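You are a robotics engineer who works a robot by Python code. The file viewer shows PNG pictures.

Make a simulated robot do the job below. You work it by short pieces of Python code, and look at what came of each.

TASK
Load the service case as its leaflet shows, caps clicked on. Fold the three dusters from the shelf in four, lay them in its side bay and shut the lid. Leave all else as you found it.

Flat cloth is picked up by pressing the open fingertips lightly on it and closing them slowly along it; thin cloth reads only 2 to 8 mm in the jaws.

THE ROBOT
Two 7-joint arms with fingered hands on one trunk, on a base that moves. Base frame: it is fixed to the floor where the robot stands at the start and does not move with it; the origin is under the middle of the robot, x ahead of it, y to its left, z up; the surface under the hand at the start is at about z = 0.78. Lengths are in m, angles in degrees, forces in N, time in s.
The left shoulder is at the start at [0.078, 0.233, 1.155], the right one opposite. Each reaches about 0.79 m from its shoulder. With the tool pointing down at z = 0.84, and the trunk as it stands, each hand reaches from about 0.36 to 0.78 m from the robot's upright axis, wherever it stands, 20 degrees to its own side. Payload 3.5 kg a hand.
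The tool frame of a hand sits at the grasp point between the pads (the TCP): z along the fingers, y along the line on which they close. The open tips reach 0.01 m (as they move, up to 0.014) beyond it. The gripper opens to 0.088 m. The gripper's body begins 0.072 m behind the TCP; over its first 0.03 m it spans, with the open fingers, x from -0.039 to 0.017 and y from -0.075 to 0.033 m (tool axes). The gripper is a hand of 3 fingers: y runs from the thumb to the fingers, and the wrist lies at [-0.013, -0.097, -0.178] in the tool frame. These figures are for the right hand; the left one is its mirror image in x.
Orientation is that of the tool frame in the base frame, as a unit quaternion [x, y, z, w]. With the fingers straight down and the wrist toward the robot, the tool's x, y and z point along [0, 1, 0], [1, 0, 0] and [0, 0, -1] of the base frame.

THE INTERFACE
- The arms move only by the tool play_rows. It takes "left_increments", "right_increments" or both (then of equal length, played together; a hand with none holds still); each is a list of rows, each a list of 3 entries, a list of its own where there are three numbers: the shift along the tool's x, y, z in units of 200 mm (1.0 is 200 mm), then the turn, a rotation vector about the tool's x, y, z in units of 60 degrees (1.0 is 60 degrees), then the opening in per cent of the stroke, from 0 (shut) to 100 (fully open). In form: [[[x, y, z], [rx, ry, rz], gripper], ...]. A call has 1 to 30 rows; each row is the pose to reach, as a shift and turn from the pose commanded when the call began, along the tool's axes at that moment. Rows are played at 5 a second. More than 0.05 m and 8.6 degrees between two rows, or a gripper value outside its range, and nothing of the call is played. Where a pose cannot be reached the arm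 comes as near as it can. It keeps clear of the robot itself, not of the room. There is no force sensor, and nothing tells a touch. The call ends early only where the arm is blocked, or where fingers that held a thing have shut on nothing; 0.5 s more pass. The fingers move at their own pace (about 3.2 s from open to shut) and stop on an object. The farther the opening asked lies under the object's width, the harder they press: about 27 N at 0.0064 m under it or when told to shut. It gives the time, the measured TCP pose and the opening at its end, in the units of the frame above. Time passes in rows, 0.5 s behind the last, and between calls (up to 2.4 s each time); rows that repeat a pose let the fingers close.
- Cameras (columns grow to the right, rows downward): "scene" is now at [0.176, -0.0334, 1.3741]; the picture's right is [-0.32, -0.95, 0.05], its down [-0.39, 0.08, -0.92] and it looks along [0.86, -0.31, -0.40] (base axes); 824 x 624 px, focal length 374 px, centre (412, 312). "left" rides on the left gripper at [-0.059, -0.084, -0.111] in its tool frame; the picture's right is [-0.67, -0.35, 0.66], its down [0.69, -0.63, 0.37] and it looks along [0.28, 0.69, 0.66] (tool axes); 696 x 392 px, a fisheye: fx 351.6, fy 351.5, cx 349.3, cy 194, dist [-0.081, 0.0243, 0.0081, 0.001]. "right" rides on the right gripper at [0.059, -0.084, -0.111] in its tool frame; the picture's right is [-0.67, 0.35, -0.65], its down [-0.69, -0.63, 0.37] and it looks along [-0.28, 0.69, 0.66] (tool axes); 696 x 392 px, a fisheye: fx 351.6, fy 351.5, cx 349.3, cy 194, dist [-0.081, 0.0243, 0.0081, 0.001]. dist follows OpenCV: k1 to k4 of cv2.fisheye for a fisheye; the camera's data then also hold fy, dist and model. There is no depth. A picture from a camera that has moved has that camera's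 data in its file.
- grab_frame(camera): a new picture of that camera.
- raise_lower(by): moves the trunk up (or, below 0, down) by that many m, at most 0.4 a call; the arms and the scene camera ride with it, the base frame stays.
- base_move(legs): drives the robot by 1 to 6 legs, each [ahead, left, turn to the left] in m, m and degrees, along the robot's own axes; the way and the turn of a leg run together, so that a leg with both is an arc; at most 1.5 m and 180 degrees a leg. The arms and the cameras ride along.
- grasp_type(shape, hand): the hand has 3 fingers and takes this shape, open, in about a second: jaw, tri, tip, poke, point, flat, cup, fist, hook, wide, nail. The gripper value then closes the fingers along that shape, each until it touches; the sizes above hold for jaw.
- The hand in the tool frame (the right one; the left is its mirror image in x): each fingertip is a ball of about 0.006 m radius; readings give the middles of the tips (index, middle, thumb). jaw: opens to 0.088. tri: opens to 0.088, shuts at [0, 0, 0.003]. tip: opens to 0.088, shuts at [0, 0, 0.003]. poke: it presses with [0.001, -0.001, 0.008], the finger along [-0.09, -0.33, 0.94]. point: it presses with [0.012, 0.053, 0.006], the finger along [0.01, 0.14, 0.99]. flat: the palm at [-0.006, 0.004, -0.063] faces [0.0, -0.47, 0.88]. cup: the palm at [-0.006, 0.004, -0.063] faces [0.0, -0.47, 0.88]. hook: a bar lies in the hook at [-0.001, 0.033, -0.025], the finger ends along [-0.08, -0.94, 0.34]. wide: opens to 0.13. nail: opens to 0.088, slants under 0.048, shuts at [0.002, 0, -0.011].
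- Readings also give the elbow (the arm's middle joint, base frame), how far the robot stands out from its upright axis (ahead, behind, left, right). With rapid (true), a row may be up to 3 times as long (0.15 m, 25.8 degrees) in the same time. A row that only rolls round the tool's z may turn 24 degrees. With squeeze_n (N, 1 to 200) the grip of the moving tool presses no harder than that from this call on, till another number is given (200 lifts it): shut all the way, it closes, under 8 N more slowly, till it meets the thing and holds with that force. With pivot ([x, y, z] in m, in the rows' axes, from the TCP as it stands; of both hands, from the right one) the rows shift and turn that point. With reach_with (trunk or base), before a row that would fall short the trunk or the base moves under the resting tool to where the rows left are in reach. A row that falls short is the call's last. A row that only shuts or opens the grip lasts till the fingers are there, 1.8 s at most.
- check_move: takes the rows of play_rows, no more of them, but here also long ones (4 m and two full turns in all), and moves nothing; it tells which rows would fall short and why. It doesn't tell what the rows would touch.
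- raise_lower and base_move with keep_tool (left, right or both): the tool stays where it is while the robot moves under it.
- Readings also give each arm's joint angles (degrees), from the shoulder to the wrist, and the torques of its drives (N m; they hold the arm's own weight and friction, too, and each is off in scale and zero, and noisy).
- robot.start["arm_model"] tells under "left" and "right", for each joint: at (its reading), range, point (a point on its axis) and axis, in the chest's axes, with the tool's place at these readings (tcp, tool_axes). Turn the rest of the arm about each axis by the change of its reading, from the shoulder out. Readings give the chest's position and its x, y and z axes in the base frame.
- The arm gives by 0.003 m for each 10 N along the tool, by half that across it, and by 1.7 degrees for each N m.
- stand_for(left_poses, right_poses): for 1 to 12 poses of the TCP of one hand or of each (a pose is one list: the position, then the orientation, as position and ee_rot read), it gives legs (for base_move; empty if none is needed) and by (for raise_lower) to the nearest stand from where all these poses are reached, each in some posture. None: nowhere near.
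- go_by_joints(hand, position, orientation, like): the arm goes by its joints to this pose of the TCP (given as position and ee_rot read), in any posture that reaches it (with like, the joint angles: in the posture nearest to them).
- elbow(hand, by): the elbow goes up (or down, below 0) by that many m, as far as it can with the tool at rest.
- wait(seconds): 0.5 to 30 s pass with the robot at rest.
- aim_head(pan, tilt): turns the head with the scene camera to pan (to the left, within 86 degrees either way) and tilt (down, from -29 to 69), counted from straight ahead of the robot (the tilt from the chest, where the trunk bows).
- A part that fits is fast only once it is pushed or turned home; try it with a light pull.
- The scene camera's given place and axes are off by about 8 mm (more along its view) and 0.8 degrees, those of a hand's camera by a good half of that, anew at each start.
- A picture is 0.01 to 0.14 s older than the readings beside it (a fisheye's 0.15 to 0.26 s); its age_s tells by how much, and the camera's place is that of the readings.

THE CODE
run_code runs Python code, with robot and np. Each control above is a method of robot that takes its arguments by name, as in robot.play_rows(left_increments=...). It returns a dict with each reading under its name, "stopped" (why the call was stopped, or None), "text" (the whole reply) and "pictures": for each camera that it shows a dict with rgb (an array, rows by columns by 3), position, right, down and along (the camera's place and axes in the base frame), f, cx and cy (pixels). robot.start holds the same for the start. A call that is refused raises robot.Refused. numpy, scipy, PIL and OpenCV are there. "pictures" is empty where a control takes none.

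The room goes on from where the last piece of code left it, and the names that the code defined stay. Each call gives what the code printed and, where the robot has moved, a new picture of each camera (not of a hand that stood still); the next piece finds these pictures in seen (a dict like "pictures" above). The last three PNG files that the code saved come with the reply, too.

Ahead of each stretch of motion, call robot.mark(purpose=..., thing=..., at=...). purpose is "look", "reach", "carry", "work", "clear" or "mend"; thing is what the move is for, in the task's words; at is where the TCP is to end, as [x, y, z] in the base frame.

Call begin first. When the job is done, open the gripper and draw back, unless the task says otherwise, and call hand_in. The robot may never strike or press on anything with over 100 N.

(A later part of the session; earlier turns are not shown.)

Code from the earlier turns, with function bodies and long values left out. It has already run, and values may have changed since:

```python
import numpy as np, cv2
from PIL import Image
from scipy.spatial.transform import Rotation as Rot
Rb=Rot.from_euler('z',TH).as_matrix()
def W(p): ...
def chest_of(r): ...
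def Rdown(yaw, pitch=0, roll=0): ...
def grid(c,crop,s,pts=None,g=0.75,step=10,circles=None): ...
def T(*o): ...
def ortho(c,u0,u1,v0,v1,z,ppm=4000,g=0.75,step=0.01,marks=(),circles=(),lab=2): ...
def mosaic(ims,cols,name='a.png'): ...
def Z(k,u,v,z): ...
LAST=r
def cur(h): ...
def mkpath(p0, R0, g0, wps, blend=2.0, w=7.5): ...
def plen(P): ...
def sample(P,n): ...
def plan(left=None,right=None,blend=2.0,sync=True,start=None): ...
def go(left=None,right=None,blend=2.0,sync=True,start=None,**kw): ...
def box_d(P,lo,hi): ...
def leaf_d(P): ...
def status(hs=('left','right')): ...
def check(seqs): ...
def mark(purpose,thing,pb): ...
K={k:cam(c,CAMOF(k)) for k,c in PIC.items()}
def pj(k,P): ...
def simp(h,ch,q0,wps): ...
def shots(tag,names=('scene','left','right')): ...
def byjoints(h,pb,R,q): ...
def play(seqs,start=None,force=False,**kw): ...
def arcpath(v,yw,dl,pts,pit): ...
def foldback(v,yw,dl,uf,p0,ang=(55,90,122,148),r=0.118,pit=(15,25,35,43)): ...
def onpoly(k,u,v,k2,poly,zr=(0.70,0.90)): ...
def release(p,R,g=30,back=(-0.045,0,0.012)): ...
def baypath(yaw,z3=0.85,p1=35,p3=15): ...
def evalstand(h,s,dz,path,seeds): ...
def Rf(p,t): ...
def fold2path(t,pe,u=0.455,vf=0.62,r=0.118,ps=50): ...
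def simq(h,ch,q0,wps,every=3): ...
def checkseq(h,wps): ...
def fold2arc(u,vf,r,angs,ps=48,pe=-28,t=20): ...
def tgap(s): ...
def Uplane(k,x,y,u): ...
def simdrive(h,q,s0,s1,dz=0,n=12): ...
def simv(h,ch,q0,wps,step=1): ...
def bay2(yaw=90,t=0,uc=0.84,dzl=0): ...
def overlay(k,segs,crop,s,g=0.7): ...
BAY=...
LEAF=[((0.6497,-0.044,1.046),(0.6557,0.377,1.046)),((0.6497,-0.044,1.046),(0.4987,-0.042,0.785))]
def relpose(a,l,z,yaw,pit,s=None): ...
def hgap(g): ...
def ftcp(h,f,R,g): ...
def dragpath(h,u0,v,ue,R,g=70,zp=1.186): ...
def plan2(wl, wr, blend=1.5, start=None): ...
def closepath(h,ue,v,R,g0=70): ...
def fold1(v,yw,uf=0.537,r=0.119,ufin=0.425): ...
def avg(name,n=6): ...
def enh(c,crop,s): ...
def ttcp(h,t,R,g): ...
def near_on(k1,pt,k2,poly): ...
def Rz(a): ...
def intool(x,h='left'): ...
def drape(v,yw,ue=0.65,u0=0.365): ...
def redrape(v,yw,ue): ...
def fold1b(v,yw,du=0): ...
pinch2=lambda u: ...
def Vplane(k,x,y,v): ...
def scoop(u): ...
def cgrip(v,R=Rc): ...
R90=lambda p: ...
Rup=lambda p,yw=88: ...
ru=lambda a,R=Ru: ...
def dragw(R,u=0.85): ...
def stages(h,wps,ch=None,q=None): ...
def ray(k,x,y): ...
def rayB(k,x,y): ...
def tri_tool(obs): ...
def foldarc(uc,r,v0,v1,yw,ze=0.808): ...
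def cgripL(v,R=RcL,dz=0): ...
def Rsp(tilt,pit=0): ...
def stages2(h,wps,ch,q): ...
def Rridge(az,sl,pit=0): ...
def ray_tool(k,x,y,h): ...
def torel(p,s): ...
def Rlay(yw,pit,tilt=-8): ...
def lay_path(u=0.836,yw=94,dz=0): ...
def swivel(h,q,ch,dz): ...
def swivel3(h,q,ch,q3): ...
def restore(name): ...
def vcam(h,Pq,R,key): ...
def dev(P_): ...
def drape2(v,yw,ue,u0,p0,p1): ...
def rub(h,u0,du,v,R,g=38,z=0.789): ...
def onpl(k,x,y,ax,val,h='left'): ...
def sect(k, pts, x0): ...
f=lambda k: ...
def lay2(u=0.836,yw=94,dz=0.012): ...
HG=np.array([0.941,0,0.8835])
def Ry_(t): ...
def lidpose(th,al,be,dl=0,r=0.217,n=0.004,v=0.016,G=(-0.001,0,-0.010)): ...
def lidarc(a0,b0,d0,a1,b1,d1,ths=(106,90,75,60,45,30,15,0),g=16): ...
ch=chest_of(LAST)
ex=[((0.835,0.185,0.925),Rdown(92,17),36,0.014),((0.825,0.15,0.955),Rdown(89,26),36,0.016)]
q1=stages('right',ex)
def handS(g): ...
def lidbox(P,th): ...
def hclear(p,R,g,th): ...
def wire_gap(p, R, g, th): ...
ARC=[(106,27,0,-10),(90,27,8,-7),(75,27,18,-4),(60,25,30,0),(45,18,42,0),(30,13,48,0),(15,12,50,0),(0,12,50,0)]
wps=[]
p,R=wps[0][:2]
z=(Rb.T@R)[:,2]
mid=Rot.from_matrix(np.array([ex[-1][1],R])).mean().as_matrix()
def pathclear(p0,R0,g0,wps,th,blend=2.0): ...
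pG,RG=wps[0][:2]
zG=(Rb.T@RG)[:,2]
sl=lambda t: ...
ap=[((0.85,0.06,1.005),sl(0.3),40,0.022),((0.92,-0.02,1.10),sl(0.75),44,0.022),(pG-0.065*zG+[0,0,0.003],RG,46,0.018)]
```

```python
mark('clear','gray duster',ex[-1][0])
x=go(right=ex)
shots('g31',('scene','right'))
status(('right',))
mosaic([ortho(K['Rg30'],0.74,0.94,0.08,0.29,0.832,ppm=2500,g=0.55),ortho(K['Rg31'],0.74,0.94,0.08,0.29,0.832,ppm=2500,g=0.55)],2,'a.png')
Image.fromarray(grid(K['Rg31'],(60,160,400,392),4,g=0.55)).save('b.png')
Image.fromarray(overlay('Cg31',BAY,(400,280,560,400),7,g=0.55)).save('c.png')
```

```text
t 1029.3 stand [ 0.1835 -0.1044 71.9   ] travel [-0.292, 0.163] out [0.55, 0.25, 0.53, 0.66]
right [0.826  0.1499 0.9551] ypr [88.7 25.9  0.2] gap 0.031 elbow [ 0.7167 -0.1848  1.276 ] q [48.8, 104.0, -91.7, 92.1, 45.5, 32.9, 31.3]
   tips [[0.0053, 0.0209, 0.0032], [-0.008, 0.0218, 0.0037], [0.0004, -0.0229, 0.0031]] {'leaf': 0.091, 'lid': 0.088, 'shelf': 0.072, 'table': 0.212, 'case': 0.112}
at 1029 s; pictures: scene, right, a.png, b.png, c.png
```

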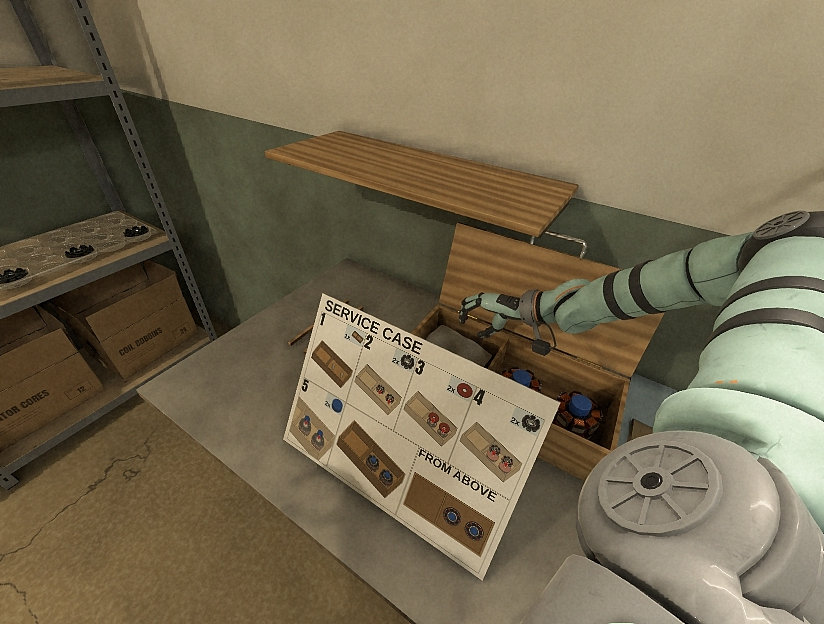

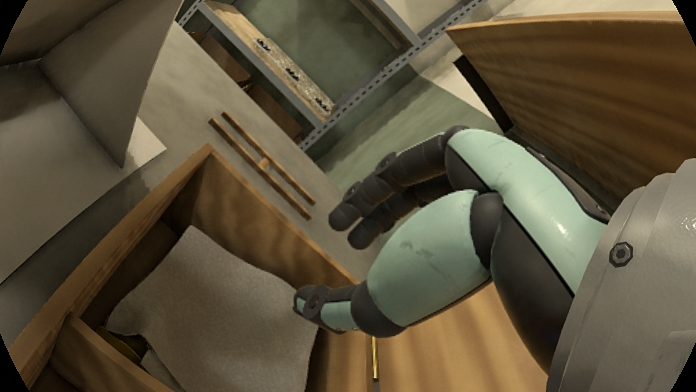

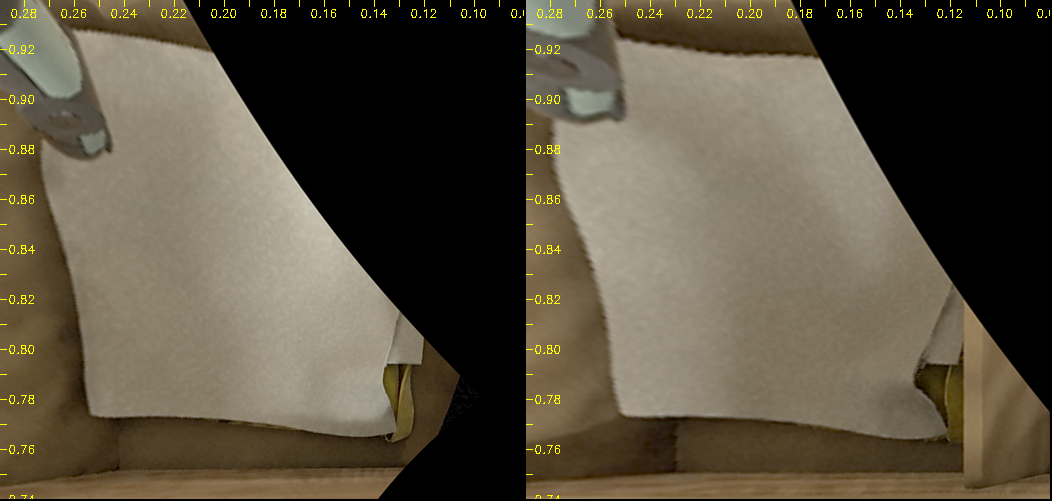

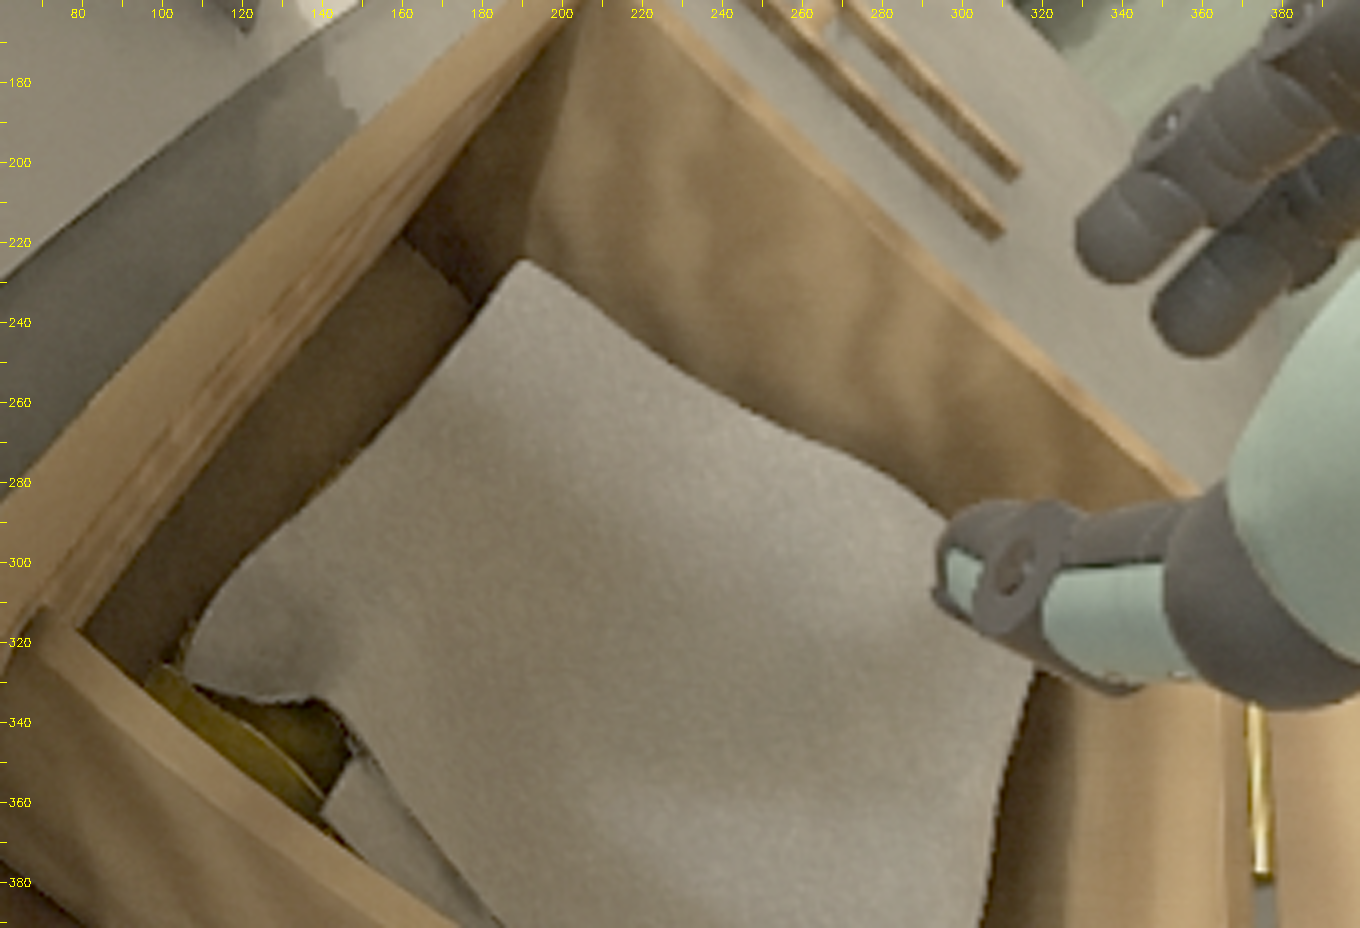

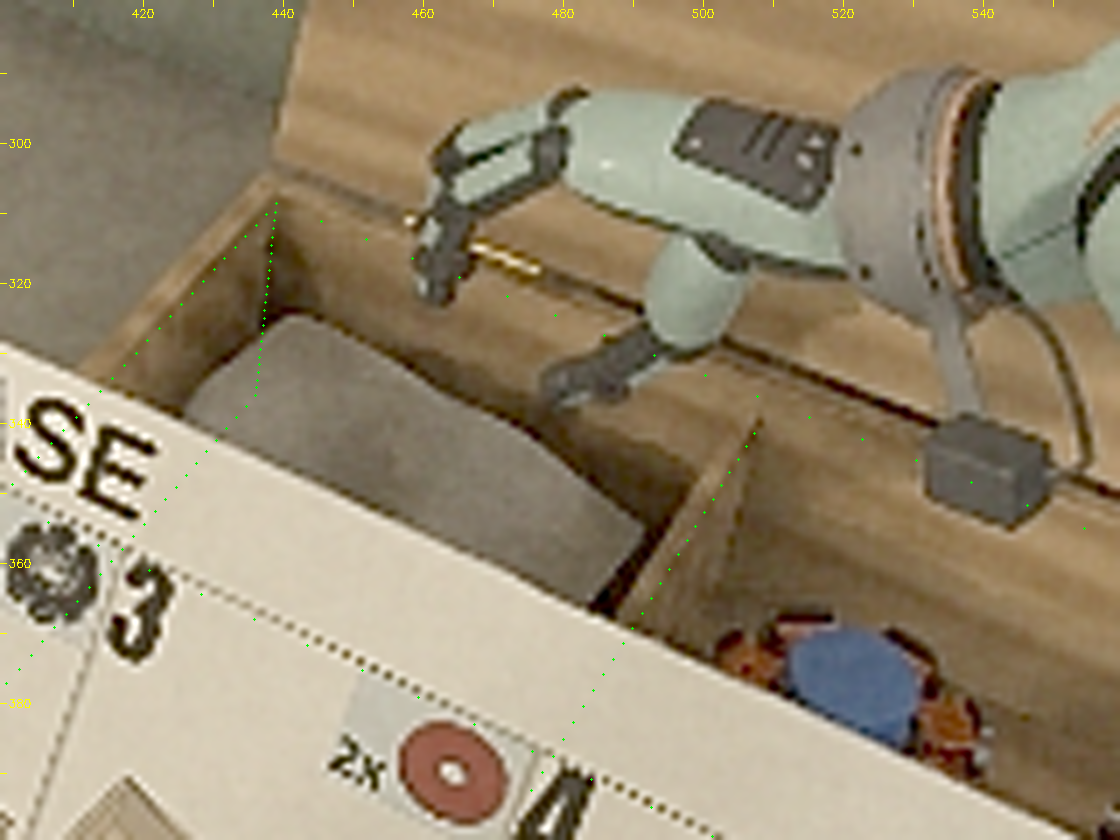

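```python
print('back-left corner',T(('Rg30',340,336),('Rg31',318,327)),Uplane('Cg31',442,325,0.915),'front-left',T(('Rg30',195,168),('Rg31',190,224)))
sq=plan(right=ap);check(sq)
mark('reach','lid',pG)
x=play(sq)
shots('g32',('scene','right'))
status(('right',))
Image.fromarray(grid(K['Cg32'],(500,190,680,320),6,g=0.7)).save('a.png')
Image.fromarray(grid(K['Rg32'],(120,100,480,392),3,g=0.7)).save('b.png')
```

```text
back-left corner (array([0.9342, 0.2651, 0.8235]), array([0.0024, 0.0024])) [0.915  0.2567 0.8448] front-left (array([0.7742, 0.257 , 0.8272]), array([0.0004, 0.0004]))
every row is in reach
right fingertips at the last pose, as now bent (base frame): [[1.024, -0.121, 1.121], [1.024, -0.126, 1.108], [0.98, -0.119, 1.121]]
t 1033.7 stand [ 0.1835 -0.1044 71.9   ] travel [-0.292, 0.163] out [0.55, 0.25, 0.53, 0.83]
right [ 1.0102 -0.0331  1.1194] ypr [ 0.1 -6.  63.3] gap 0.0392 elbow [ 0.6777 -0.2305  1.351 ] q [24.9, 122.7, -85.8, 75.3, 56.6, 43.0, 128.1]
   tips [[0.0045, 0.0253, 0.0033], [-0.0093, 0.0256, 0.0039], [0.0007, -0.0272, 0.0027]] {'leaf': 0.225, 'lid': 0.017, 'shelf': 0.166, 'table': 0.34, 'case': 0.245}
at 1034 s; pictures: scene, right, a.png, b.png
```

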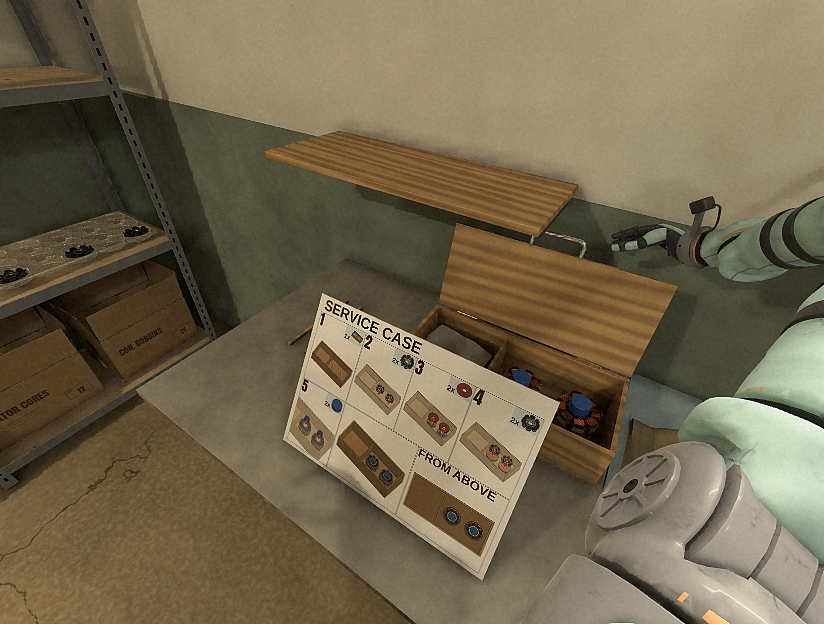

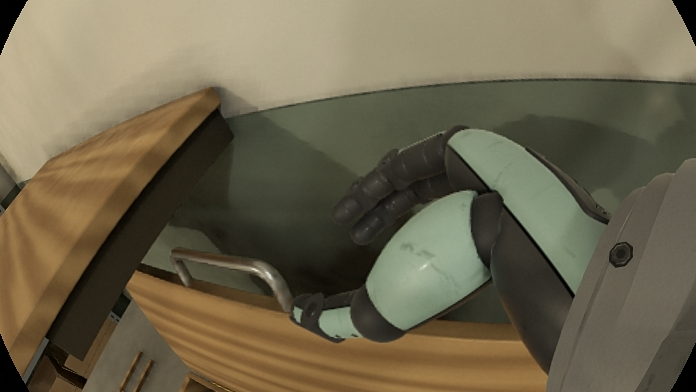

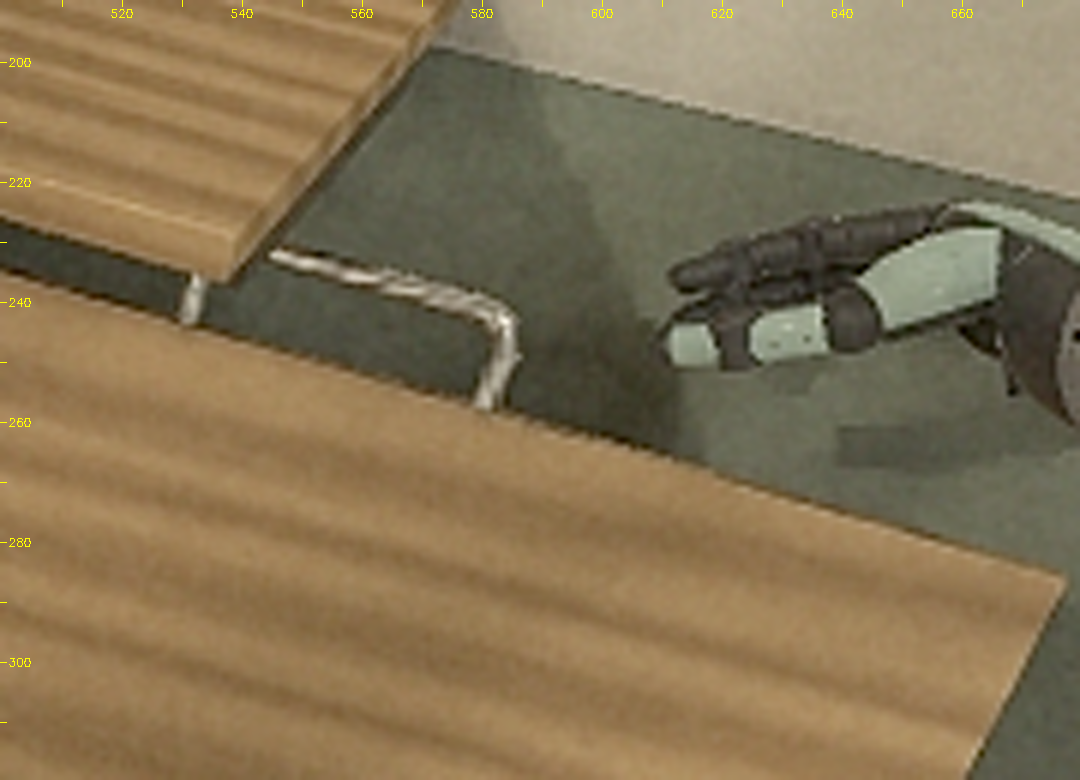

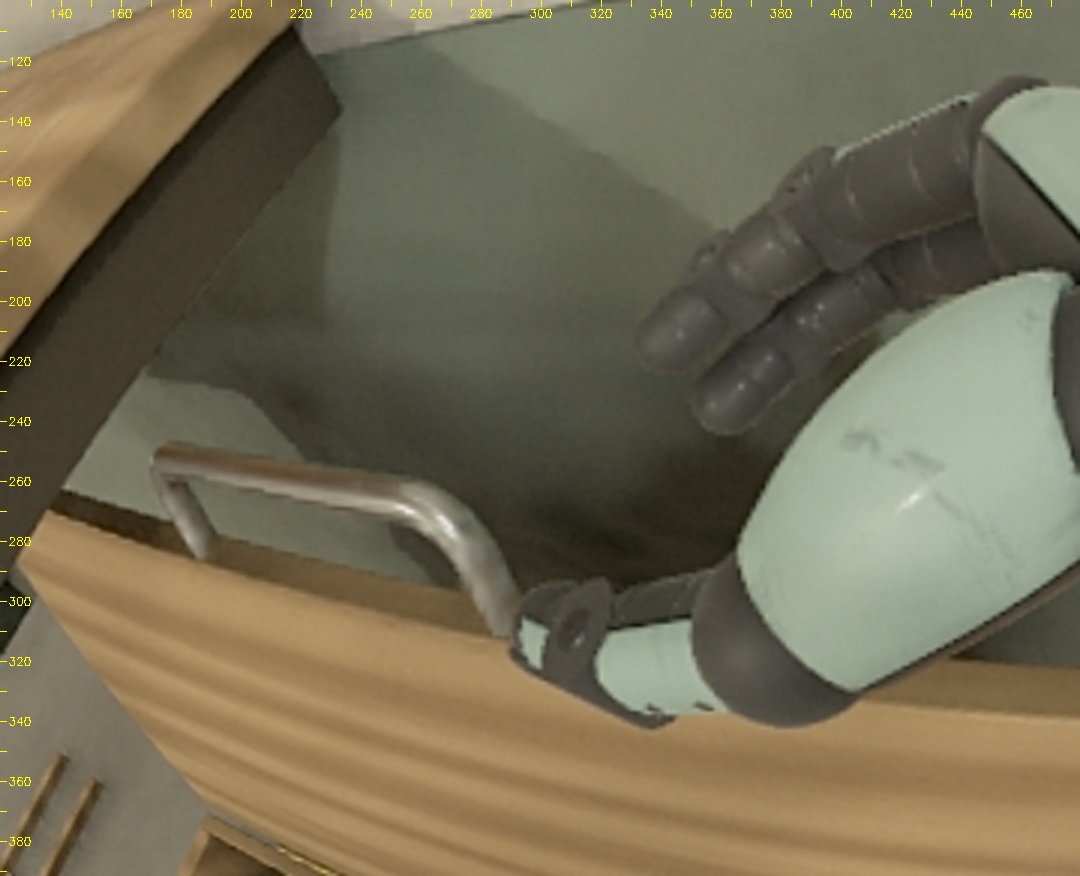

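```python
def inlid(p,th=106.5):
    q=(np.array(p)-HG)@Ry_(th);return 'r %.4f v %.4f n %.4f'%(-q[0],q[1],q[2])
for nm,a,b in (('foot R',(580.5,257),(287,306)),('leg mid',(583,250),(277,283)),('corner',(582.5,242.5),(264,269)),('foot L',(531.5,243),(187,282)),('lid TL',(456,223),(113,255))):
    p,e=T(('Cg32',*a),('Rg32',*b));print(nm,p.round(4),e,inlid(p))
r=near_on('Cg32',(560,235.5),'Rg32',[(176,253),(255,264)]);print(r,inlid(r[1]))
for pt in ((240,299),(260,307),(460,336)):
    r=near_on('Rg32',pt,'Cg32',[(500,235),(580,258.5),(677,286)]);print('edge',r,inlid(r[1]))
segs=[(HG+Ry_(106.5)@np.array([-0.2,0.016,0.003]),HG+Ry_(106.5)@np.array([-0.229,0.016,0.003])),(HG+Ry_(106.5)@np.array([-0.229,0.116,0.003]),HG+Ry_(106.5)@np.array([-0.229,0.016,0.003])),
(HG+Ry_(106.5)@np.array([-0.2,-0.157,-0.003]),HG+Ry_(106.5)@np.array([-0.2,0.287,-0.003])),(HG+Ry_(106.5)@np.array([-0.2,-0.157,0.008]),HG+Ry_(106.5)@np.array([-0.2,0.287,0.008]))]
Image.fromarray(overlay('Rg32',segs,(120,180,540,392),3)).save('a.png')
print('bracket',[Vplane('Rg32',233,135,v) for v in (0.085,0.095)],[Vplane('Rg32',150,250,v) for v in (0.085,0.095)])
```

```text
foot R [1.003  0.0157 1.0745] [0.0018 0.0018] r 0.2008 v 0.0157 n 0.0052
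leg mid [1.0099 0.0171 1.0879] [0.0004 0.0004] r 0.2155 v 0.0171 n 0.0080
corner [1.0123 0.022  1.1   ] [0.002 0.002] r 0.2278 v 0.0220 n 0.0069
foot L [1.0015 0.1151 1.075 ] [0.0012 0.0012] r 0.2008 v 0.1151 n 0.0036
lid TL [1.0061 0.2915 1.0685] [0.0006 0.0006] r 0.1959 v 0.2915 n 0.0099
(np.float64(0.0001), array([1.0095, 0.067 , 1.1046]), array([205.625, 257.125])) r 0.2315 v 0.0670 n 0.0029
edge (np.float64(0.0), array([0.9994, 0.0517, 1.0744]), array([562.    , 253.2125])) r 0.1996 v 0.0517 n 0.0018
edge (np.float64(0.0001), array([0.997 , 0.0317, 1.0755]), array([572.  , 256.15])) r 0.2000 v 0.0317 n -0.0008
edge (np.float64(0.0003), array([ 0.998 , -0.0881,  1.0762]), array([638.2, 275. ])) r 0.2010 v -0.0881 n -0.0001
bracket [array([1.1011, 0.085 , 1.1339]), array([1.1095, 0.095 , 1.1289])] [array([0.9907, 0.085 , 1.1322]), array([0.9934, 0.095 , 1.1272])]
at 1034 s; pictures: a.png
```

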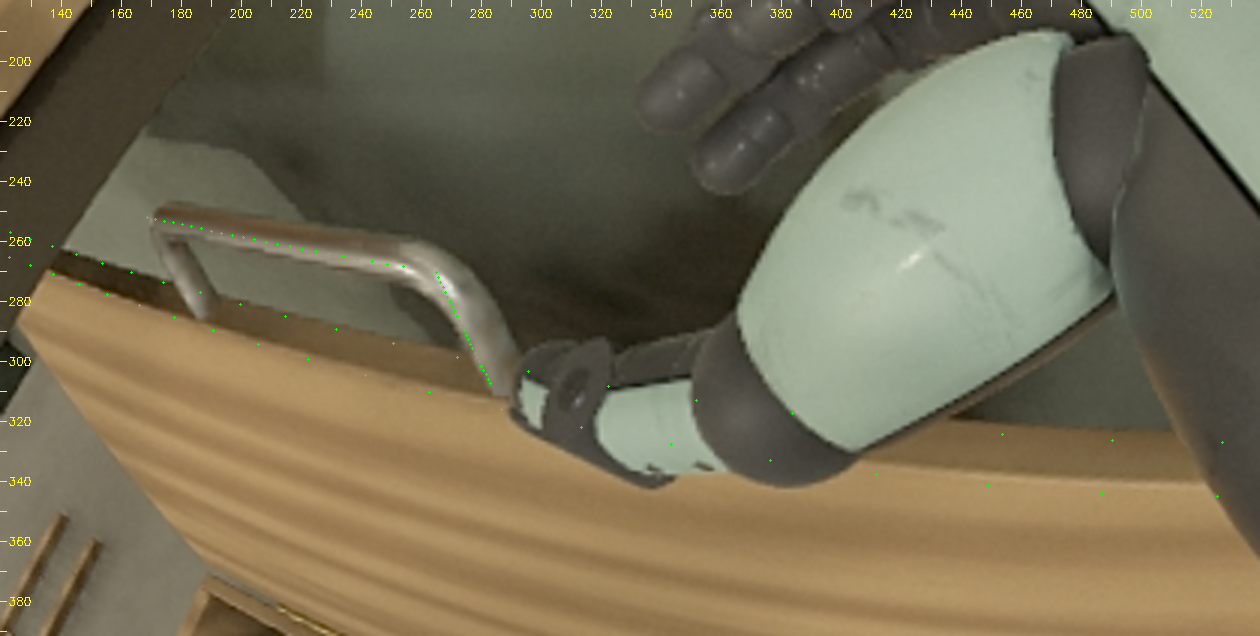

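```python
ARC[0]=(107,27,0,-10)
A=np.array(ARC,float)[::-1]
def arcwp(ths,g=22,sp=0.014):
    out=[]
    for th in ths:
        a,b,d=[np.interp(th,A[:,0],A[:,i]) for i in (1,2,3)]
        p,R=lidpose(th,a,b,d,r=0.219,n=0.003,v=0.0165,G=(0,-0.002,-0.010));out.append((p,R,g,sp))
    return out
w0=arcwp([107])[0]
print(wire_gap(*w0[:3],107),hclear(*w0[:3],107))
x=go(right=[(w0[0]-0.015*zG,w0[1],42,0.012),(w0[0],w0[1],32,0.007),(w0[0],w0[1],22,0.01,2)],blend=0.7)
mark('work','lid',arcwp([0])[0][0])
w=arcwp([103],sp=0.007)+arcwp([97,90,82,75,67,60],sp=0.012)
print(simp('right',chest_of(LAST),LAST['right_joint angles'],w)[1])
x=go(right=w,blend=1.0)
shots('g33',('scene','right'))
status(('right',))
Image.fromarray(grid(K['Rg33'],(200,150,480,392),4,g=0.7)).save('b.png')
```

```text
(np.float64(0.0057), np.float64(0.0098)) {'lidF': '0.011', 'lid': '0.006 thumb', 'leaf': '0.258 wrist', 'case': '0.207 finger', 'shelf': '0.072 finger', 'table': '0.290 finger'}
err 0.0001 ext 0.497 dq 7 margin J2 18 leaf 0.137 lid -0.010 shelf 0.105 table 0.291 case 0.191 q [ 34 129 -94 110  69  54  63] elb [ 0.66 -0.25  1.37]
t 1040.3 stand [ 0.1835 -0.1044 71.9   ] travel [-0.292, 0.163] out [0.55, 0.25, 0.53, 0.66]
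right [0.8334 0.0254 1.0698] ypr [27.6 14.5 54.2] gap 0.02 elbow [ 0.6563 -0.2485  1.373 ] q [32.7, 129.1, -93.2, 110.1, 69.2, 55.1, 62.7]
   tips [[0.005, 0.0161, 0.003], [-0.0086, 0.0158, 0.0032], [0.0001, -0.0164, 0.0023]] {'leaf': 0.137, 'lid': 0.121, 'shelf': 0.119, 'table': 0.293, 'case': 0.193}
at 1040 s; pictures: scene, right, b.png
```

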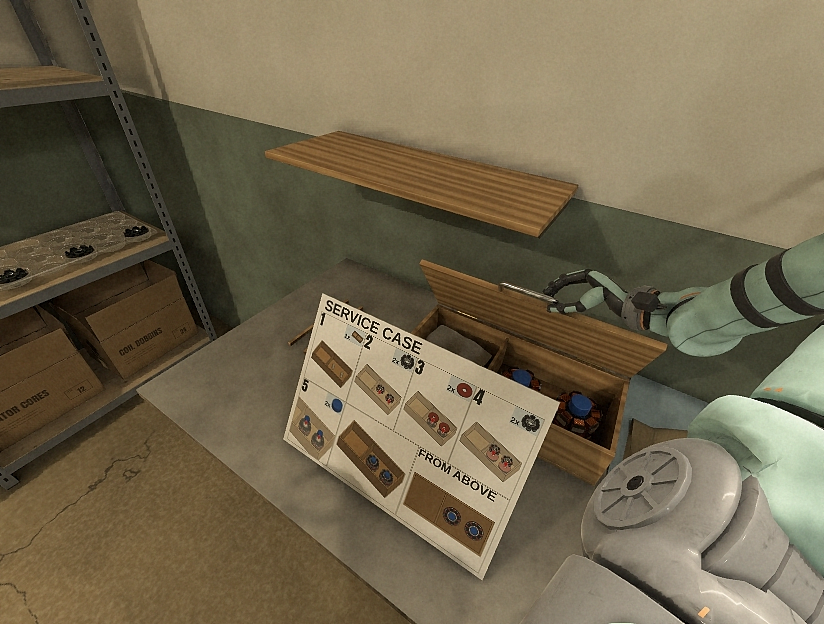

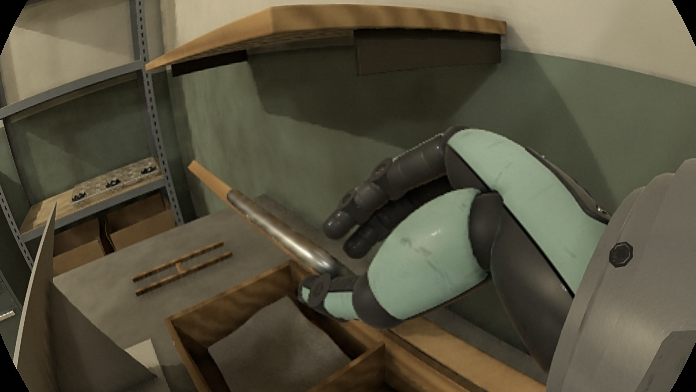

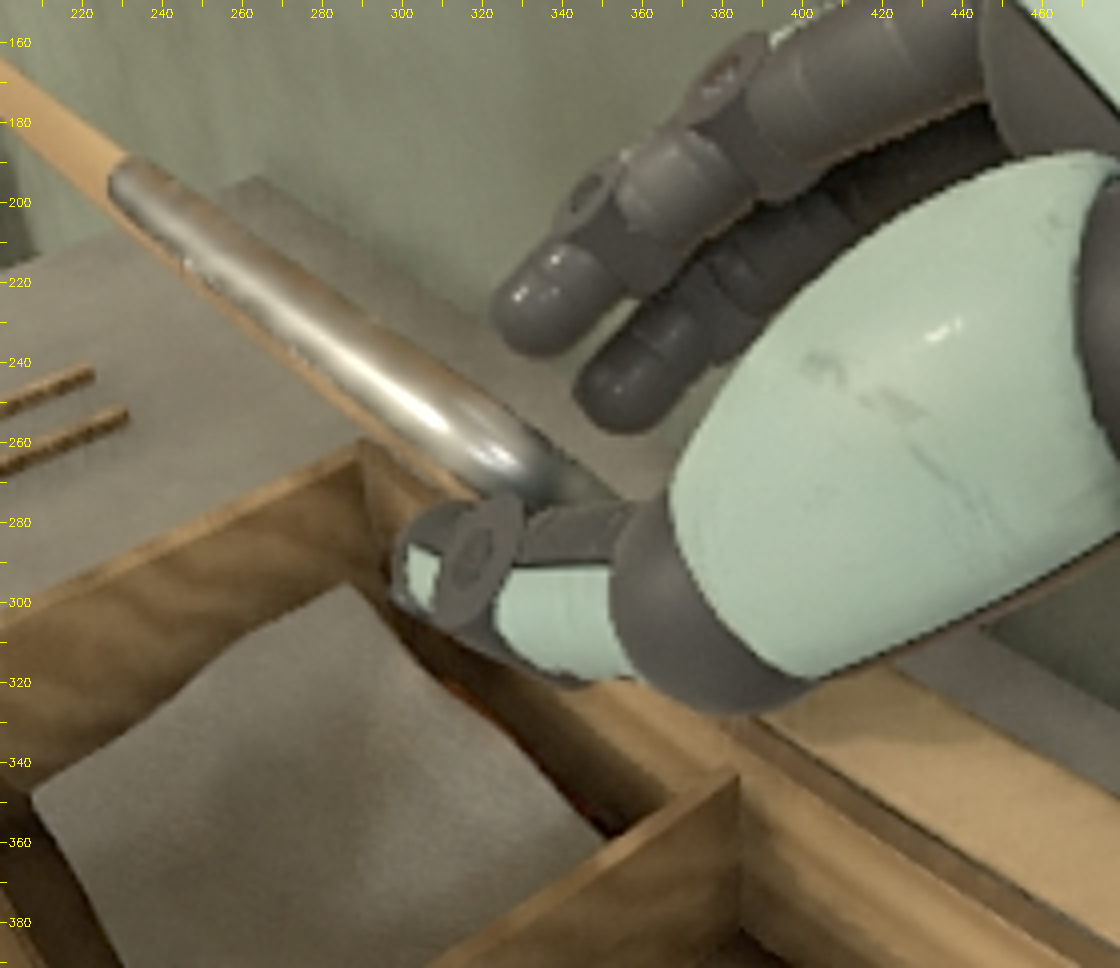

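```python
def tpose(th,al,be,g,dv=0.013,r=0.2175):
    M=Ry_(th)@Rb.T@Rdown(90-al,90-be);R=Rb@M;tt=M@np.array([0,-hgap(g),0.003])
    n=-0.04
    while n<0:
        p=HG+Ry_(th)@np.array([-r,0,n])+[0,0.0165+dv,0]-tt
        if wire_gap(p,R,g,th)[0]<0.0007: break
        n+=0.0005
    return p,R,n
p,R=cur('right');tt=p+(Rb.T@R)@np.array([0,-0.0164,0.0023]);print('thumb now',inlid(tt,58.7),wire_gap(p,R,22,58.7))
for al,be,g in ((25,30,24),(22,34,30),(20,38,36),(18,40,38),(15,42,42),(13,46,48)):
    for th in (28,15,0):
        p,R,n=tpose(th,al,be,g);print(al,be,g,th,round(n,4),hclear(p,R,g,th),wire_gap(p,R,g,th)[1])
```

```text
thumb now r 0.2180 v 0.0199 n -0.0104 (np.float64(0.0009), np.float64(0.0101))
25 30 24 28 -0.013 {'lidF': '0.002', 'lid': '0.014 thumb', 'leaf': '0.001 cam', 'case': '0.088 thumb', 'shelf': '0.147 palm', 'table': '0.188 thumb'} 0.0091
25 30 24 15 -0.013 {'lidF': '0.002', 'lid': '0.014 thumb', 'leaf': '0.009 cam', 'case': '0.043 thumb', 'shelf': '0.194 palm', 'table': '0.131 wrist'} 0.0091
25 30 24 0 -0.013 {'lidF': '0.002', 'lid': '0.014 thumb', 'leaf': '0.033 thumb2', 'case': '0.011 thumb', 'shelf': '0.249 finger2', 'table': '0.056 wrist'} 0.0091
22 34 30 28 -0.015 {'lidF': '0.002', 'lid': '0.015 thumb', 'leaf': '0.007 cam', 'case': '0.086 thumb', 'shelf': '0.141 palm', 'table': '0.186 thumb'} 0.0106
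22 34 30 15 -0.015 {'lidF': '0.002', 'lid': '0.015 thumb', 'leaf': '0.014 cam', 'case': '0.041 thumb', 'shelf': '0.188 palm', 'table': '0.139 thumb'} 0.0106
22 34 30 0 -0.015 {'lidF': '0.002', 'lid': '0.015 thumb', 'leaf': '0.035 thumb2', 'case': '0.011 thumb', 'shelf': '0.243 finger2', 'table': '0.070 wrist'} 0.0106
20 38 36 28 -0.017 {'lidF': '0.003', 'lid': '0.016 thumb', 'leaf': '0.010 cam', 'case': '0.084 thumb', 'shelf': '0.135 palm', 'table': '0.184 thumb'} 0.0117
20 38 36 15 -0.017 {'lidF': '0.003', 'lid': '0.016 thumb', 'leaf': '0.016 cam', 'case': '0.039 thumb', 'shelf': '0.182 palm', 'table': '0.137 thumb'} 0.0117
20 38 36 0 -0.017 {'lidF': '0.003', 'lid': '0.016 thumb', 'leaf': '0.036 thumb2', 'case': '0.011 thumb', 'shelf': '0.238 palm', 'table': '0.080 thumb'} 0.0117
18 40 38 28 -0.0175 {'lidF': '0.003', 'lid': '0.015 wrist', 'leaf': '0.014 cam', 'case': '0.084 thumb', 'shelf': '0.133 palm', 'table': '0.184 thumb'} 0.0115
18 40 38 15 -0.0175 {'lidF': '0.003', 'lid': '0.015 wrist', 'leaf': '0.019 cam', 'case': '0.039 thumb', 'shelf': '0.180 palm', 'table': '0.136 thumb'} 0.0115
18 40 38 0 -0.0175 {'lidF': '0.003', 'lid': '0.015 wrist', 'leaf': '0.037 thumb2', 'case': '0.011 thumb', 'shelf': '0.235 palm', 'table': '0.079 thumb'} 0.0115
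15 42 42 28 -0.0185 {'lidF': '0.003', 'lid': '0.011 wrist', 'leaf': '0.020 cam', 'case': '0.083 thumb', 'shelf': '0.130 palm', 'table': '0.183 thumb'} 0.0116
15 42 42 15 -0.0185 {'lidF': '0.003', 'lid': '0.011 wrist', 'leaf': '0.025 cam', 'case': '0.038 thumb', 'shelf': '0.176 palm', 'table': '0.135 thumb'} 0.0116
15 42 42 0 -0.0185 {'lidF': '0.003', 'lid': '0.011 wrist', 'leaf': '0.038 thumb2', 'case': '0.011 thumb', 'shelf': '0.232 palm', 'table': '0.078 thumb'} 0.0116
13 46 48 28 -0.0225 {'lidF': '0.001', 'lid': '0.013 wrist', 'leaf': '0.024 cam', 'case': '0.079 thumb', 'shelf': '0.127 palm', 'table': '0.179 thumb'} 0.0117
13 46 48 15 -0.0225 {'lidF': '0.001', 'lid': '0.013 wrist', 'leaf': '0.026 cam', 'case': '0.035 thumb', 'shelf': '0.174 palm', 'table': '0.132 thumb'} 0.0117
13 46 48 0 -0.0225 {'lidF': '0.001', 'lid': '0.013 wrist', 'leaf': '0.039 thumb2', 'case': '0.011 thumb', 'shelf': '0.229 palm', 'table': '0.074 thumb'} 0.0117
at 1040 s; pictures: none, as the robot has not moved
```

```python
def tpose(th,al,be,g,dl=0,dv=0.010,r=0.2175):
    M=Ry_(th+dl)@Rb.T@Rdown(90-al,90-be);R=Rb@M;tt=M@np.array([0,-hgap(g),0.003])
    lo,hi=-0.035,-0.008
    for i in range(9):
        n=(lo+hi)/2;p=HG+Ry_(th)@np.array([-r,0,n])+[0,0.0165+dv,0]-tt
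        if wire_gap(p,R,g,th)[0]<0.0007: hi=n
        else: lo=n
    return p,R,n
res=[]
for al in (0,5,10,15):
  for be in (38,44,50):
    for dl in (0,10,20,30):
      for g in (40,50):
        p,R,n=tpose(0,al,be,g,dl);o=hclear(p,R,g,0);lf=9
        for th in range(8,44,4):
            pp=HG+Ry_(th)@(p-HG);RR=Rb@Ry_(th)@Rb.T@R;lf=min(lf,float(hclear(pp,RR,g,th)['leaf'].split()[0]))
        res.append((lf,al,be,dl,g,round(n,4),o['lidF'],o['lid'],o['case']))
for r_ in sorted([r_ for r_ in res if float(r_[6])>=0.001 and float(r_[7].split()[0])>=0.011],key=lambda t:-t[0])[:25]: print(r_)
```

```text
(0.021, 15, 44, 0, 40, -0.018, '0.001', '0.014 thumb', '0.011 thumb')
(0.019, 15, 44, 0, 50, -0.0187, '0.007', '0.014 thumb', '0.011 thumb')
at 1040 s; pictures: none, as the robot has not moved
```

```python
print('leaflet top right',T(('Cg33',559.5,402.5),('Cg25',775,187)),'top left',T(('Cg33',321,294),('Rg33',55,201)))
vd=np.array([-0.28,0.69,0.66]);rt=np.array([-0.67,0.35,-0.65]);dn=np.array([-0.69,-0.63,0.37]);c0=np.array([0.059,-0.084,-0.111])
BOX=np.array([c0+a*vd+b*rt+c*dn for a in (0.002,-0.03) for b in (-0.017,0.017) for c in (-0.017,0.017)])
def camgap(p,R): return leaf_d(p+BOX@(Rb.T@R).T).min()
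pp,RR=cur('right');P2=pj('Cg33',W(pp+BOX@(Rb.T@RR).T))
Image.fromarray(grid(K['Cg33'],(540,255,720,370),6,g=0.7,pts=P2)).save('a.png')
for al,be,dl,g in ((15,44,0,44),(13,46,0,46),(12,48,0,48),(10,50,0,50),(12,48,-8,48),(8,52,0,54)):
    p,R,n=tpose(0,al,be,g,dl);o=hclear(p,R,g,0)
    print(al,be,dl,g,round(n,4),o['lidF'],o['lid'],o['case'],min((round(camgap(HG+Ry_(th)@(p-HG),Rb@Ry_(th)@Rb.T@R),3),th) for th in range(0,44,3)))
```

```text
leaflet top right (array([ 0.6463, -0.0423,  1.0478]), array([0.0003, 0.0003])) top left (array([0.6516, 0.3783, 1.0442]), array([0.0009, 0.0009]))
15 44 0 44 -0.0183 0.004 0.014 thumb 0.011 thumb (np.float64(0.02), 24)
13 46 0 46 -0.0192 0.003 0.014 thenar 0.011 thumb (np.float64(0.023), 24)
12 48 0 48 -0.0203 0.002 0.013 thenar 0.011 thumb (np.float64(0.024), 21)
10 50 0 50 -0.0214 0.000 0.011 thenar 0.011 thumb (np.float64(0.026), 24)
12 48 -8 48 -0.0195 0.006 0.015 thumb 0.011 thumb (np.float64(0.022), 24)
8 52 0 54 -0.0241 -0.001 0.009 thenar 0.010 finger (np.float64(0.029), 21)
at 1040 s; pictures: a.png
```

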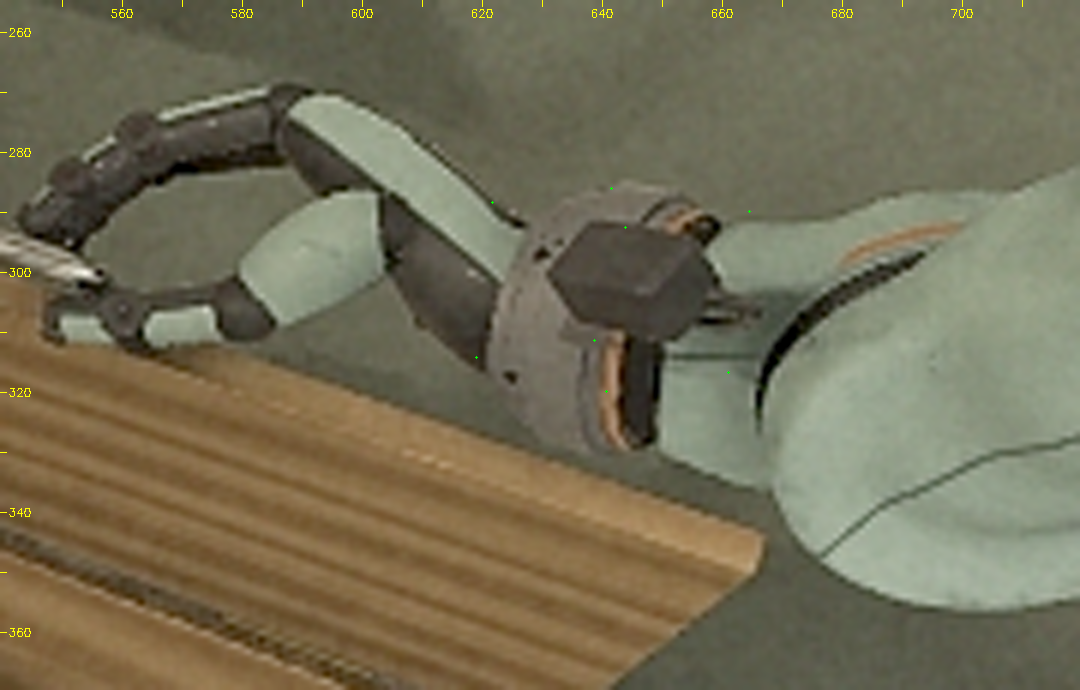

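```python
PL=[(57.5,25,30,25,0.008,0.006),(53,22,35,32,0.010,0.010),(46,18,40,40,0.010,0.012),(38,14,45,45,0.010,0.012),(30,13,46,46,0.010,0.012),(22,13,46,46,0.010,0.012),(14,13,46,46,0.010,0.012),(7,13,46,46,0.010,0.010),(2.5,13,46,46,0.010,0.006),(-0.7,13,46,46,0.010,0.004)]
w=[]
for th,al,be,g,dv,sp in PL:
    p,R,n=tpose(th,al,be,g,0,dv);w.append((p,R,g,sp));o=hclear(p,R,g,max(th,0));print(th,p.round(3),o['lidF'],o['lid'],o['case'],round(camgap(p,R),3))
q=stages('right',w[::3])
sq=plan(right=w,blend=1.0);check(sq)
```

```text
57.5 [0.83  0.03  1.067] 0.004 0.013 thumb 0.174 thumb 0.128
53 [0.816 0.035 1.057] 0.004 0.014 thumb 0.162 thumb 0.114
46 [0.795 0.039 1.04 ] 0.005 0.015 thumb 0.142 thumb 0.088
38 [0.774 0.042 1.016] 0.003 0.014 thumb 0.116 thumb 0.063
30 [0.756 0.043 0.991] 0.003 0.014 thenar 0.089 thumb 0.036
22 [0.743 0.043 0.965] 0.003 0.014 thenar 0.061 thumb 0.023
14 [0.734 0.043 0.936] 0.003 0.014 thenar 0.034 thumb 0.027
7 [0.729 0.043 0.911] 0.003 0.014 thenar 0.015 thumb 0.035
2.5 [0.728 0.043 0.894] 0.003 0.014 thenar 0.012 thumb 0.043
-0.7 [0.727 0.043 0.882] 0.000 0.013 wrist 0.011 thumb 0.05
[0.83  0.03  1.067] err 0.0001 ext 0.383 dq 2 margin J2 18 leaf 0.127 lid 0.122 shelf 0.114 table 0.290 case 0.190 q [ 34 128 -93 111  72  54  58] elb [ 0.66 -0.25  1.37]
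[0.774 0.042 1.016] err 0.0001 ext 0.382 dq 3 margin J2 19 leaf 0.058 lid 0.125 shelf 0.115 table 0.241 case 0.141 q [ 35 120 -97 111  59  63  36] elb [ 0.68 -0.24  1.34]
[0.734 0.043 0.936] err 0.0001 ext 0.381 dq 7 margin J2 27 leaf 0.023 lid 0.138 shelf 0.135 table 0.161 case 0.062 q [  33  108 -104  115   70   76  -14] elb [ 0.71 -0.22  1.28]
[0.727 0.043 0.882] err 0.0001 ext 0.385 dq 2 margin J4 29 leaf 0.026 lid 0.172 shelf 0.208 table 0.097 case 0.012 q [  29   96 -105  110   71   87  -40] elb [ 0.72 -0.2   1.22]
every row is in reach
right fingertips at the last pose, as now bent (base frame): [[0.727, -0.009, 0.891], [0.741, -0.014, 0.891], [0.725, -0.034, 0.868]]
at 1040 s; pictures: scene
```

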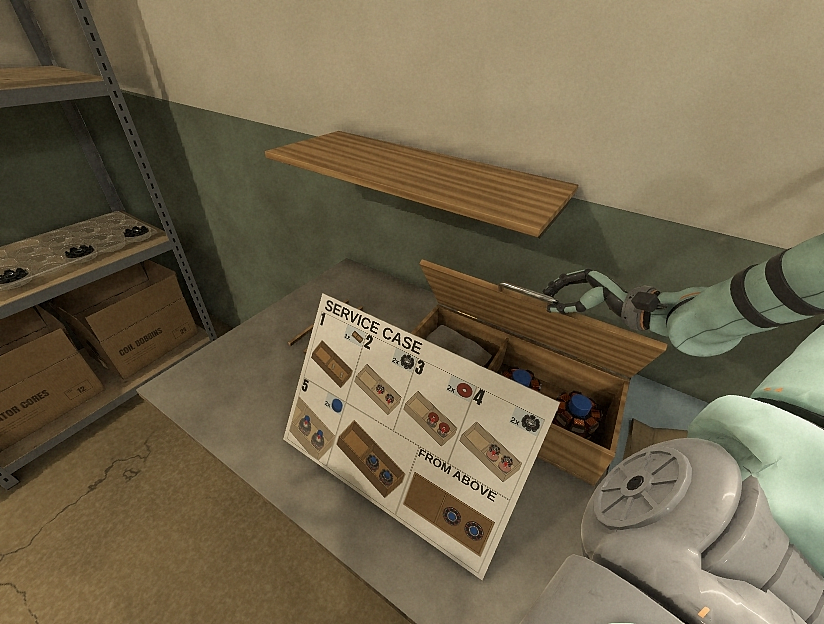

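```python
mark('work','lid',w[-1][0])
x=play(sq)
shots('g34',('scene','right'))
status(('right',))
Image.fromarray(grid(K['Rg34'],(120,100,520,392),3,g=0.65)).save('a.png')
Image.fromarray(overlay('Cg34',BAY+LEAF,(400,270,680,510),4,g=0.7)).save('b.png')
```

```text
t 1045.8 stand [ 0.1836 -0.1044 71.9   ] travel [-0.292, 0.163] out [0.55, 0.25, 0.53, 0.6]
right [0.7264 0.0424 0.882 ] ypr [78.1 44.2 -1. ] gap 0.0392 elbow [ 0.7205 -0.1935  1.227 ] q [30.9, 96.4, -107.8, 110.0, 69.6, 88.5, -40.0]
   tips [[0.0052, 0.0262, 0.0035], [-0.0086, 0.0255, 0.0028], [-0.001, -0.0251, 0.002]] {'leaf': 0.047, 'lid': 0.176, 'shelf': 0.241, 'table': 0.099, 'case': 0.014}
at 1046 s; pictures: scene, right, a.png, b.png
```

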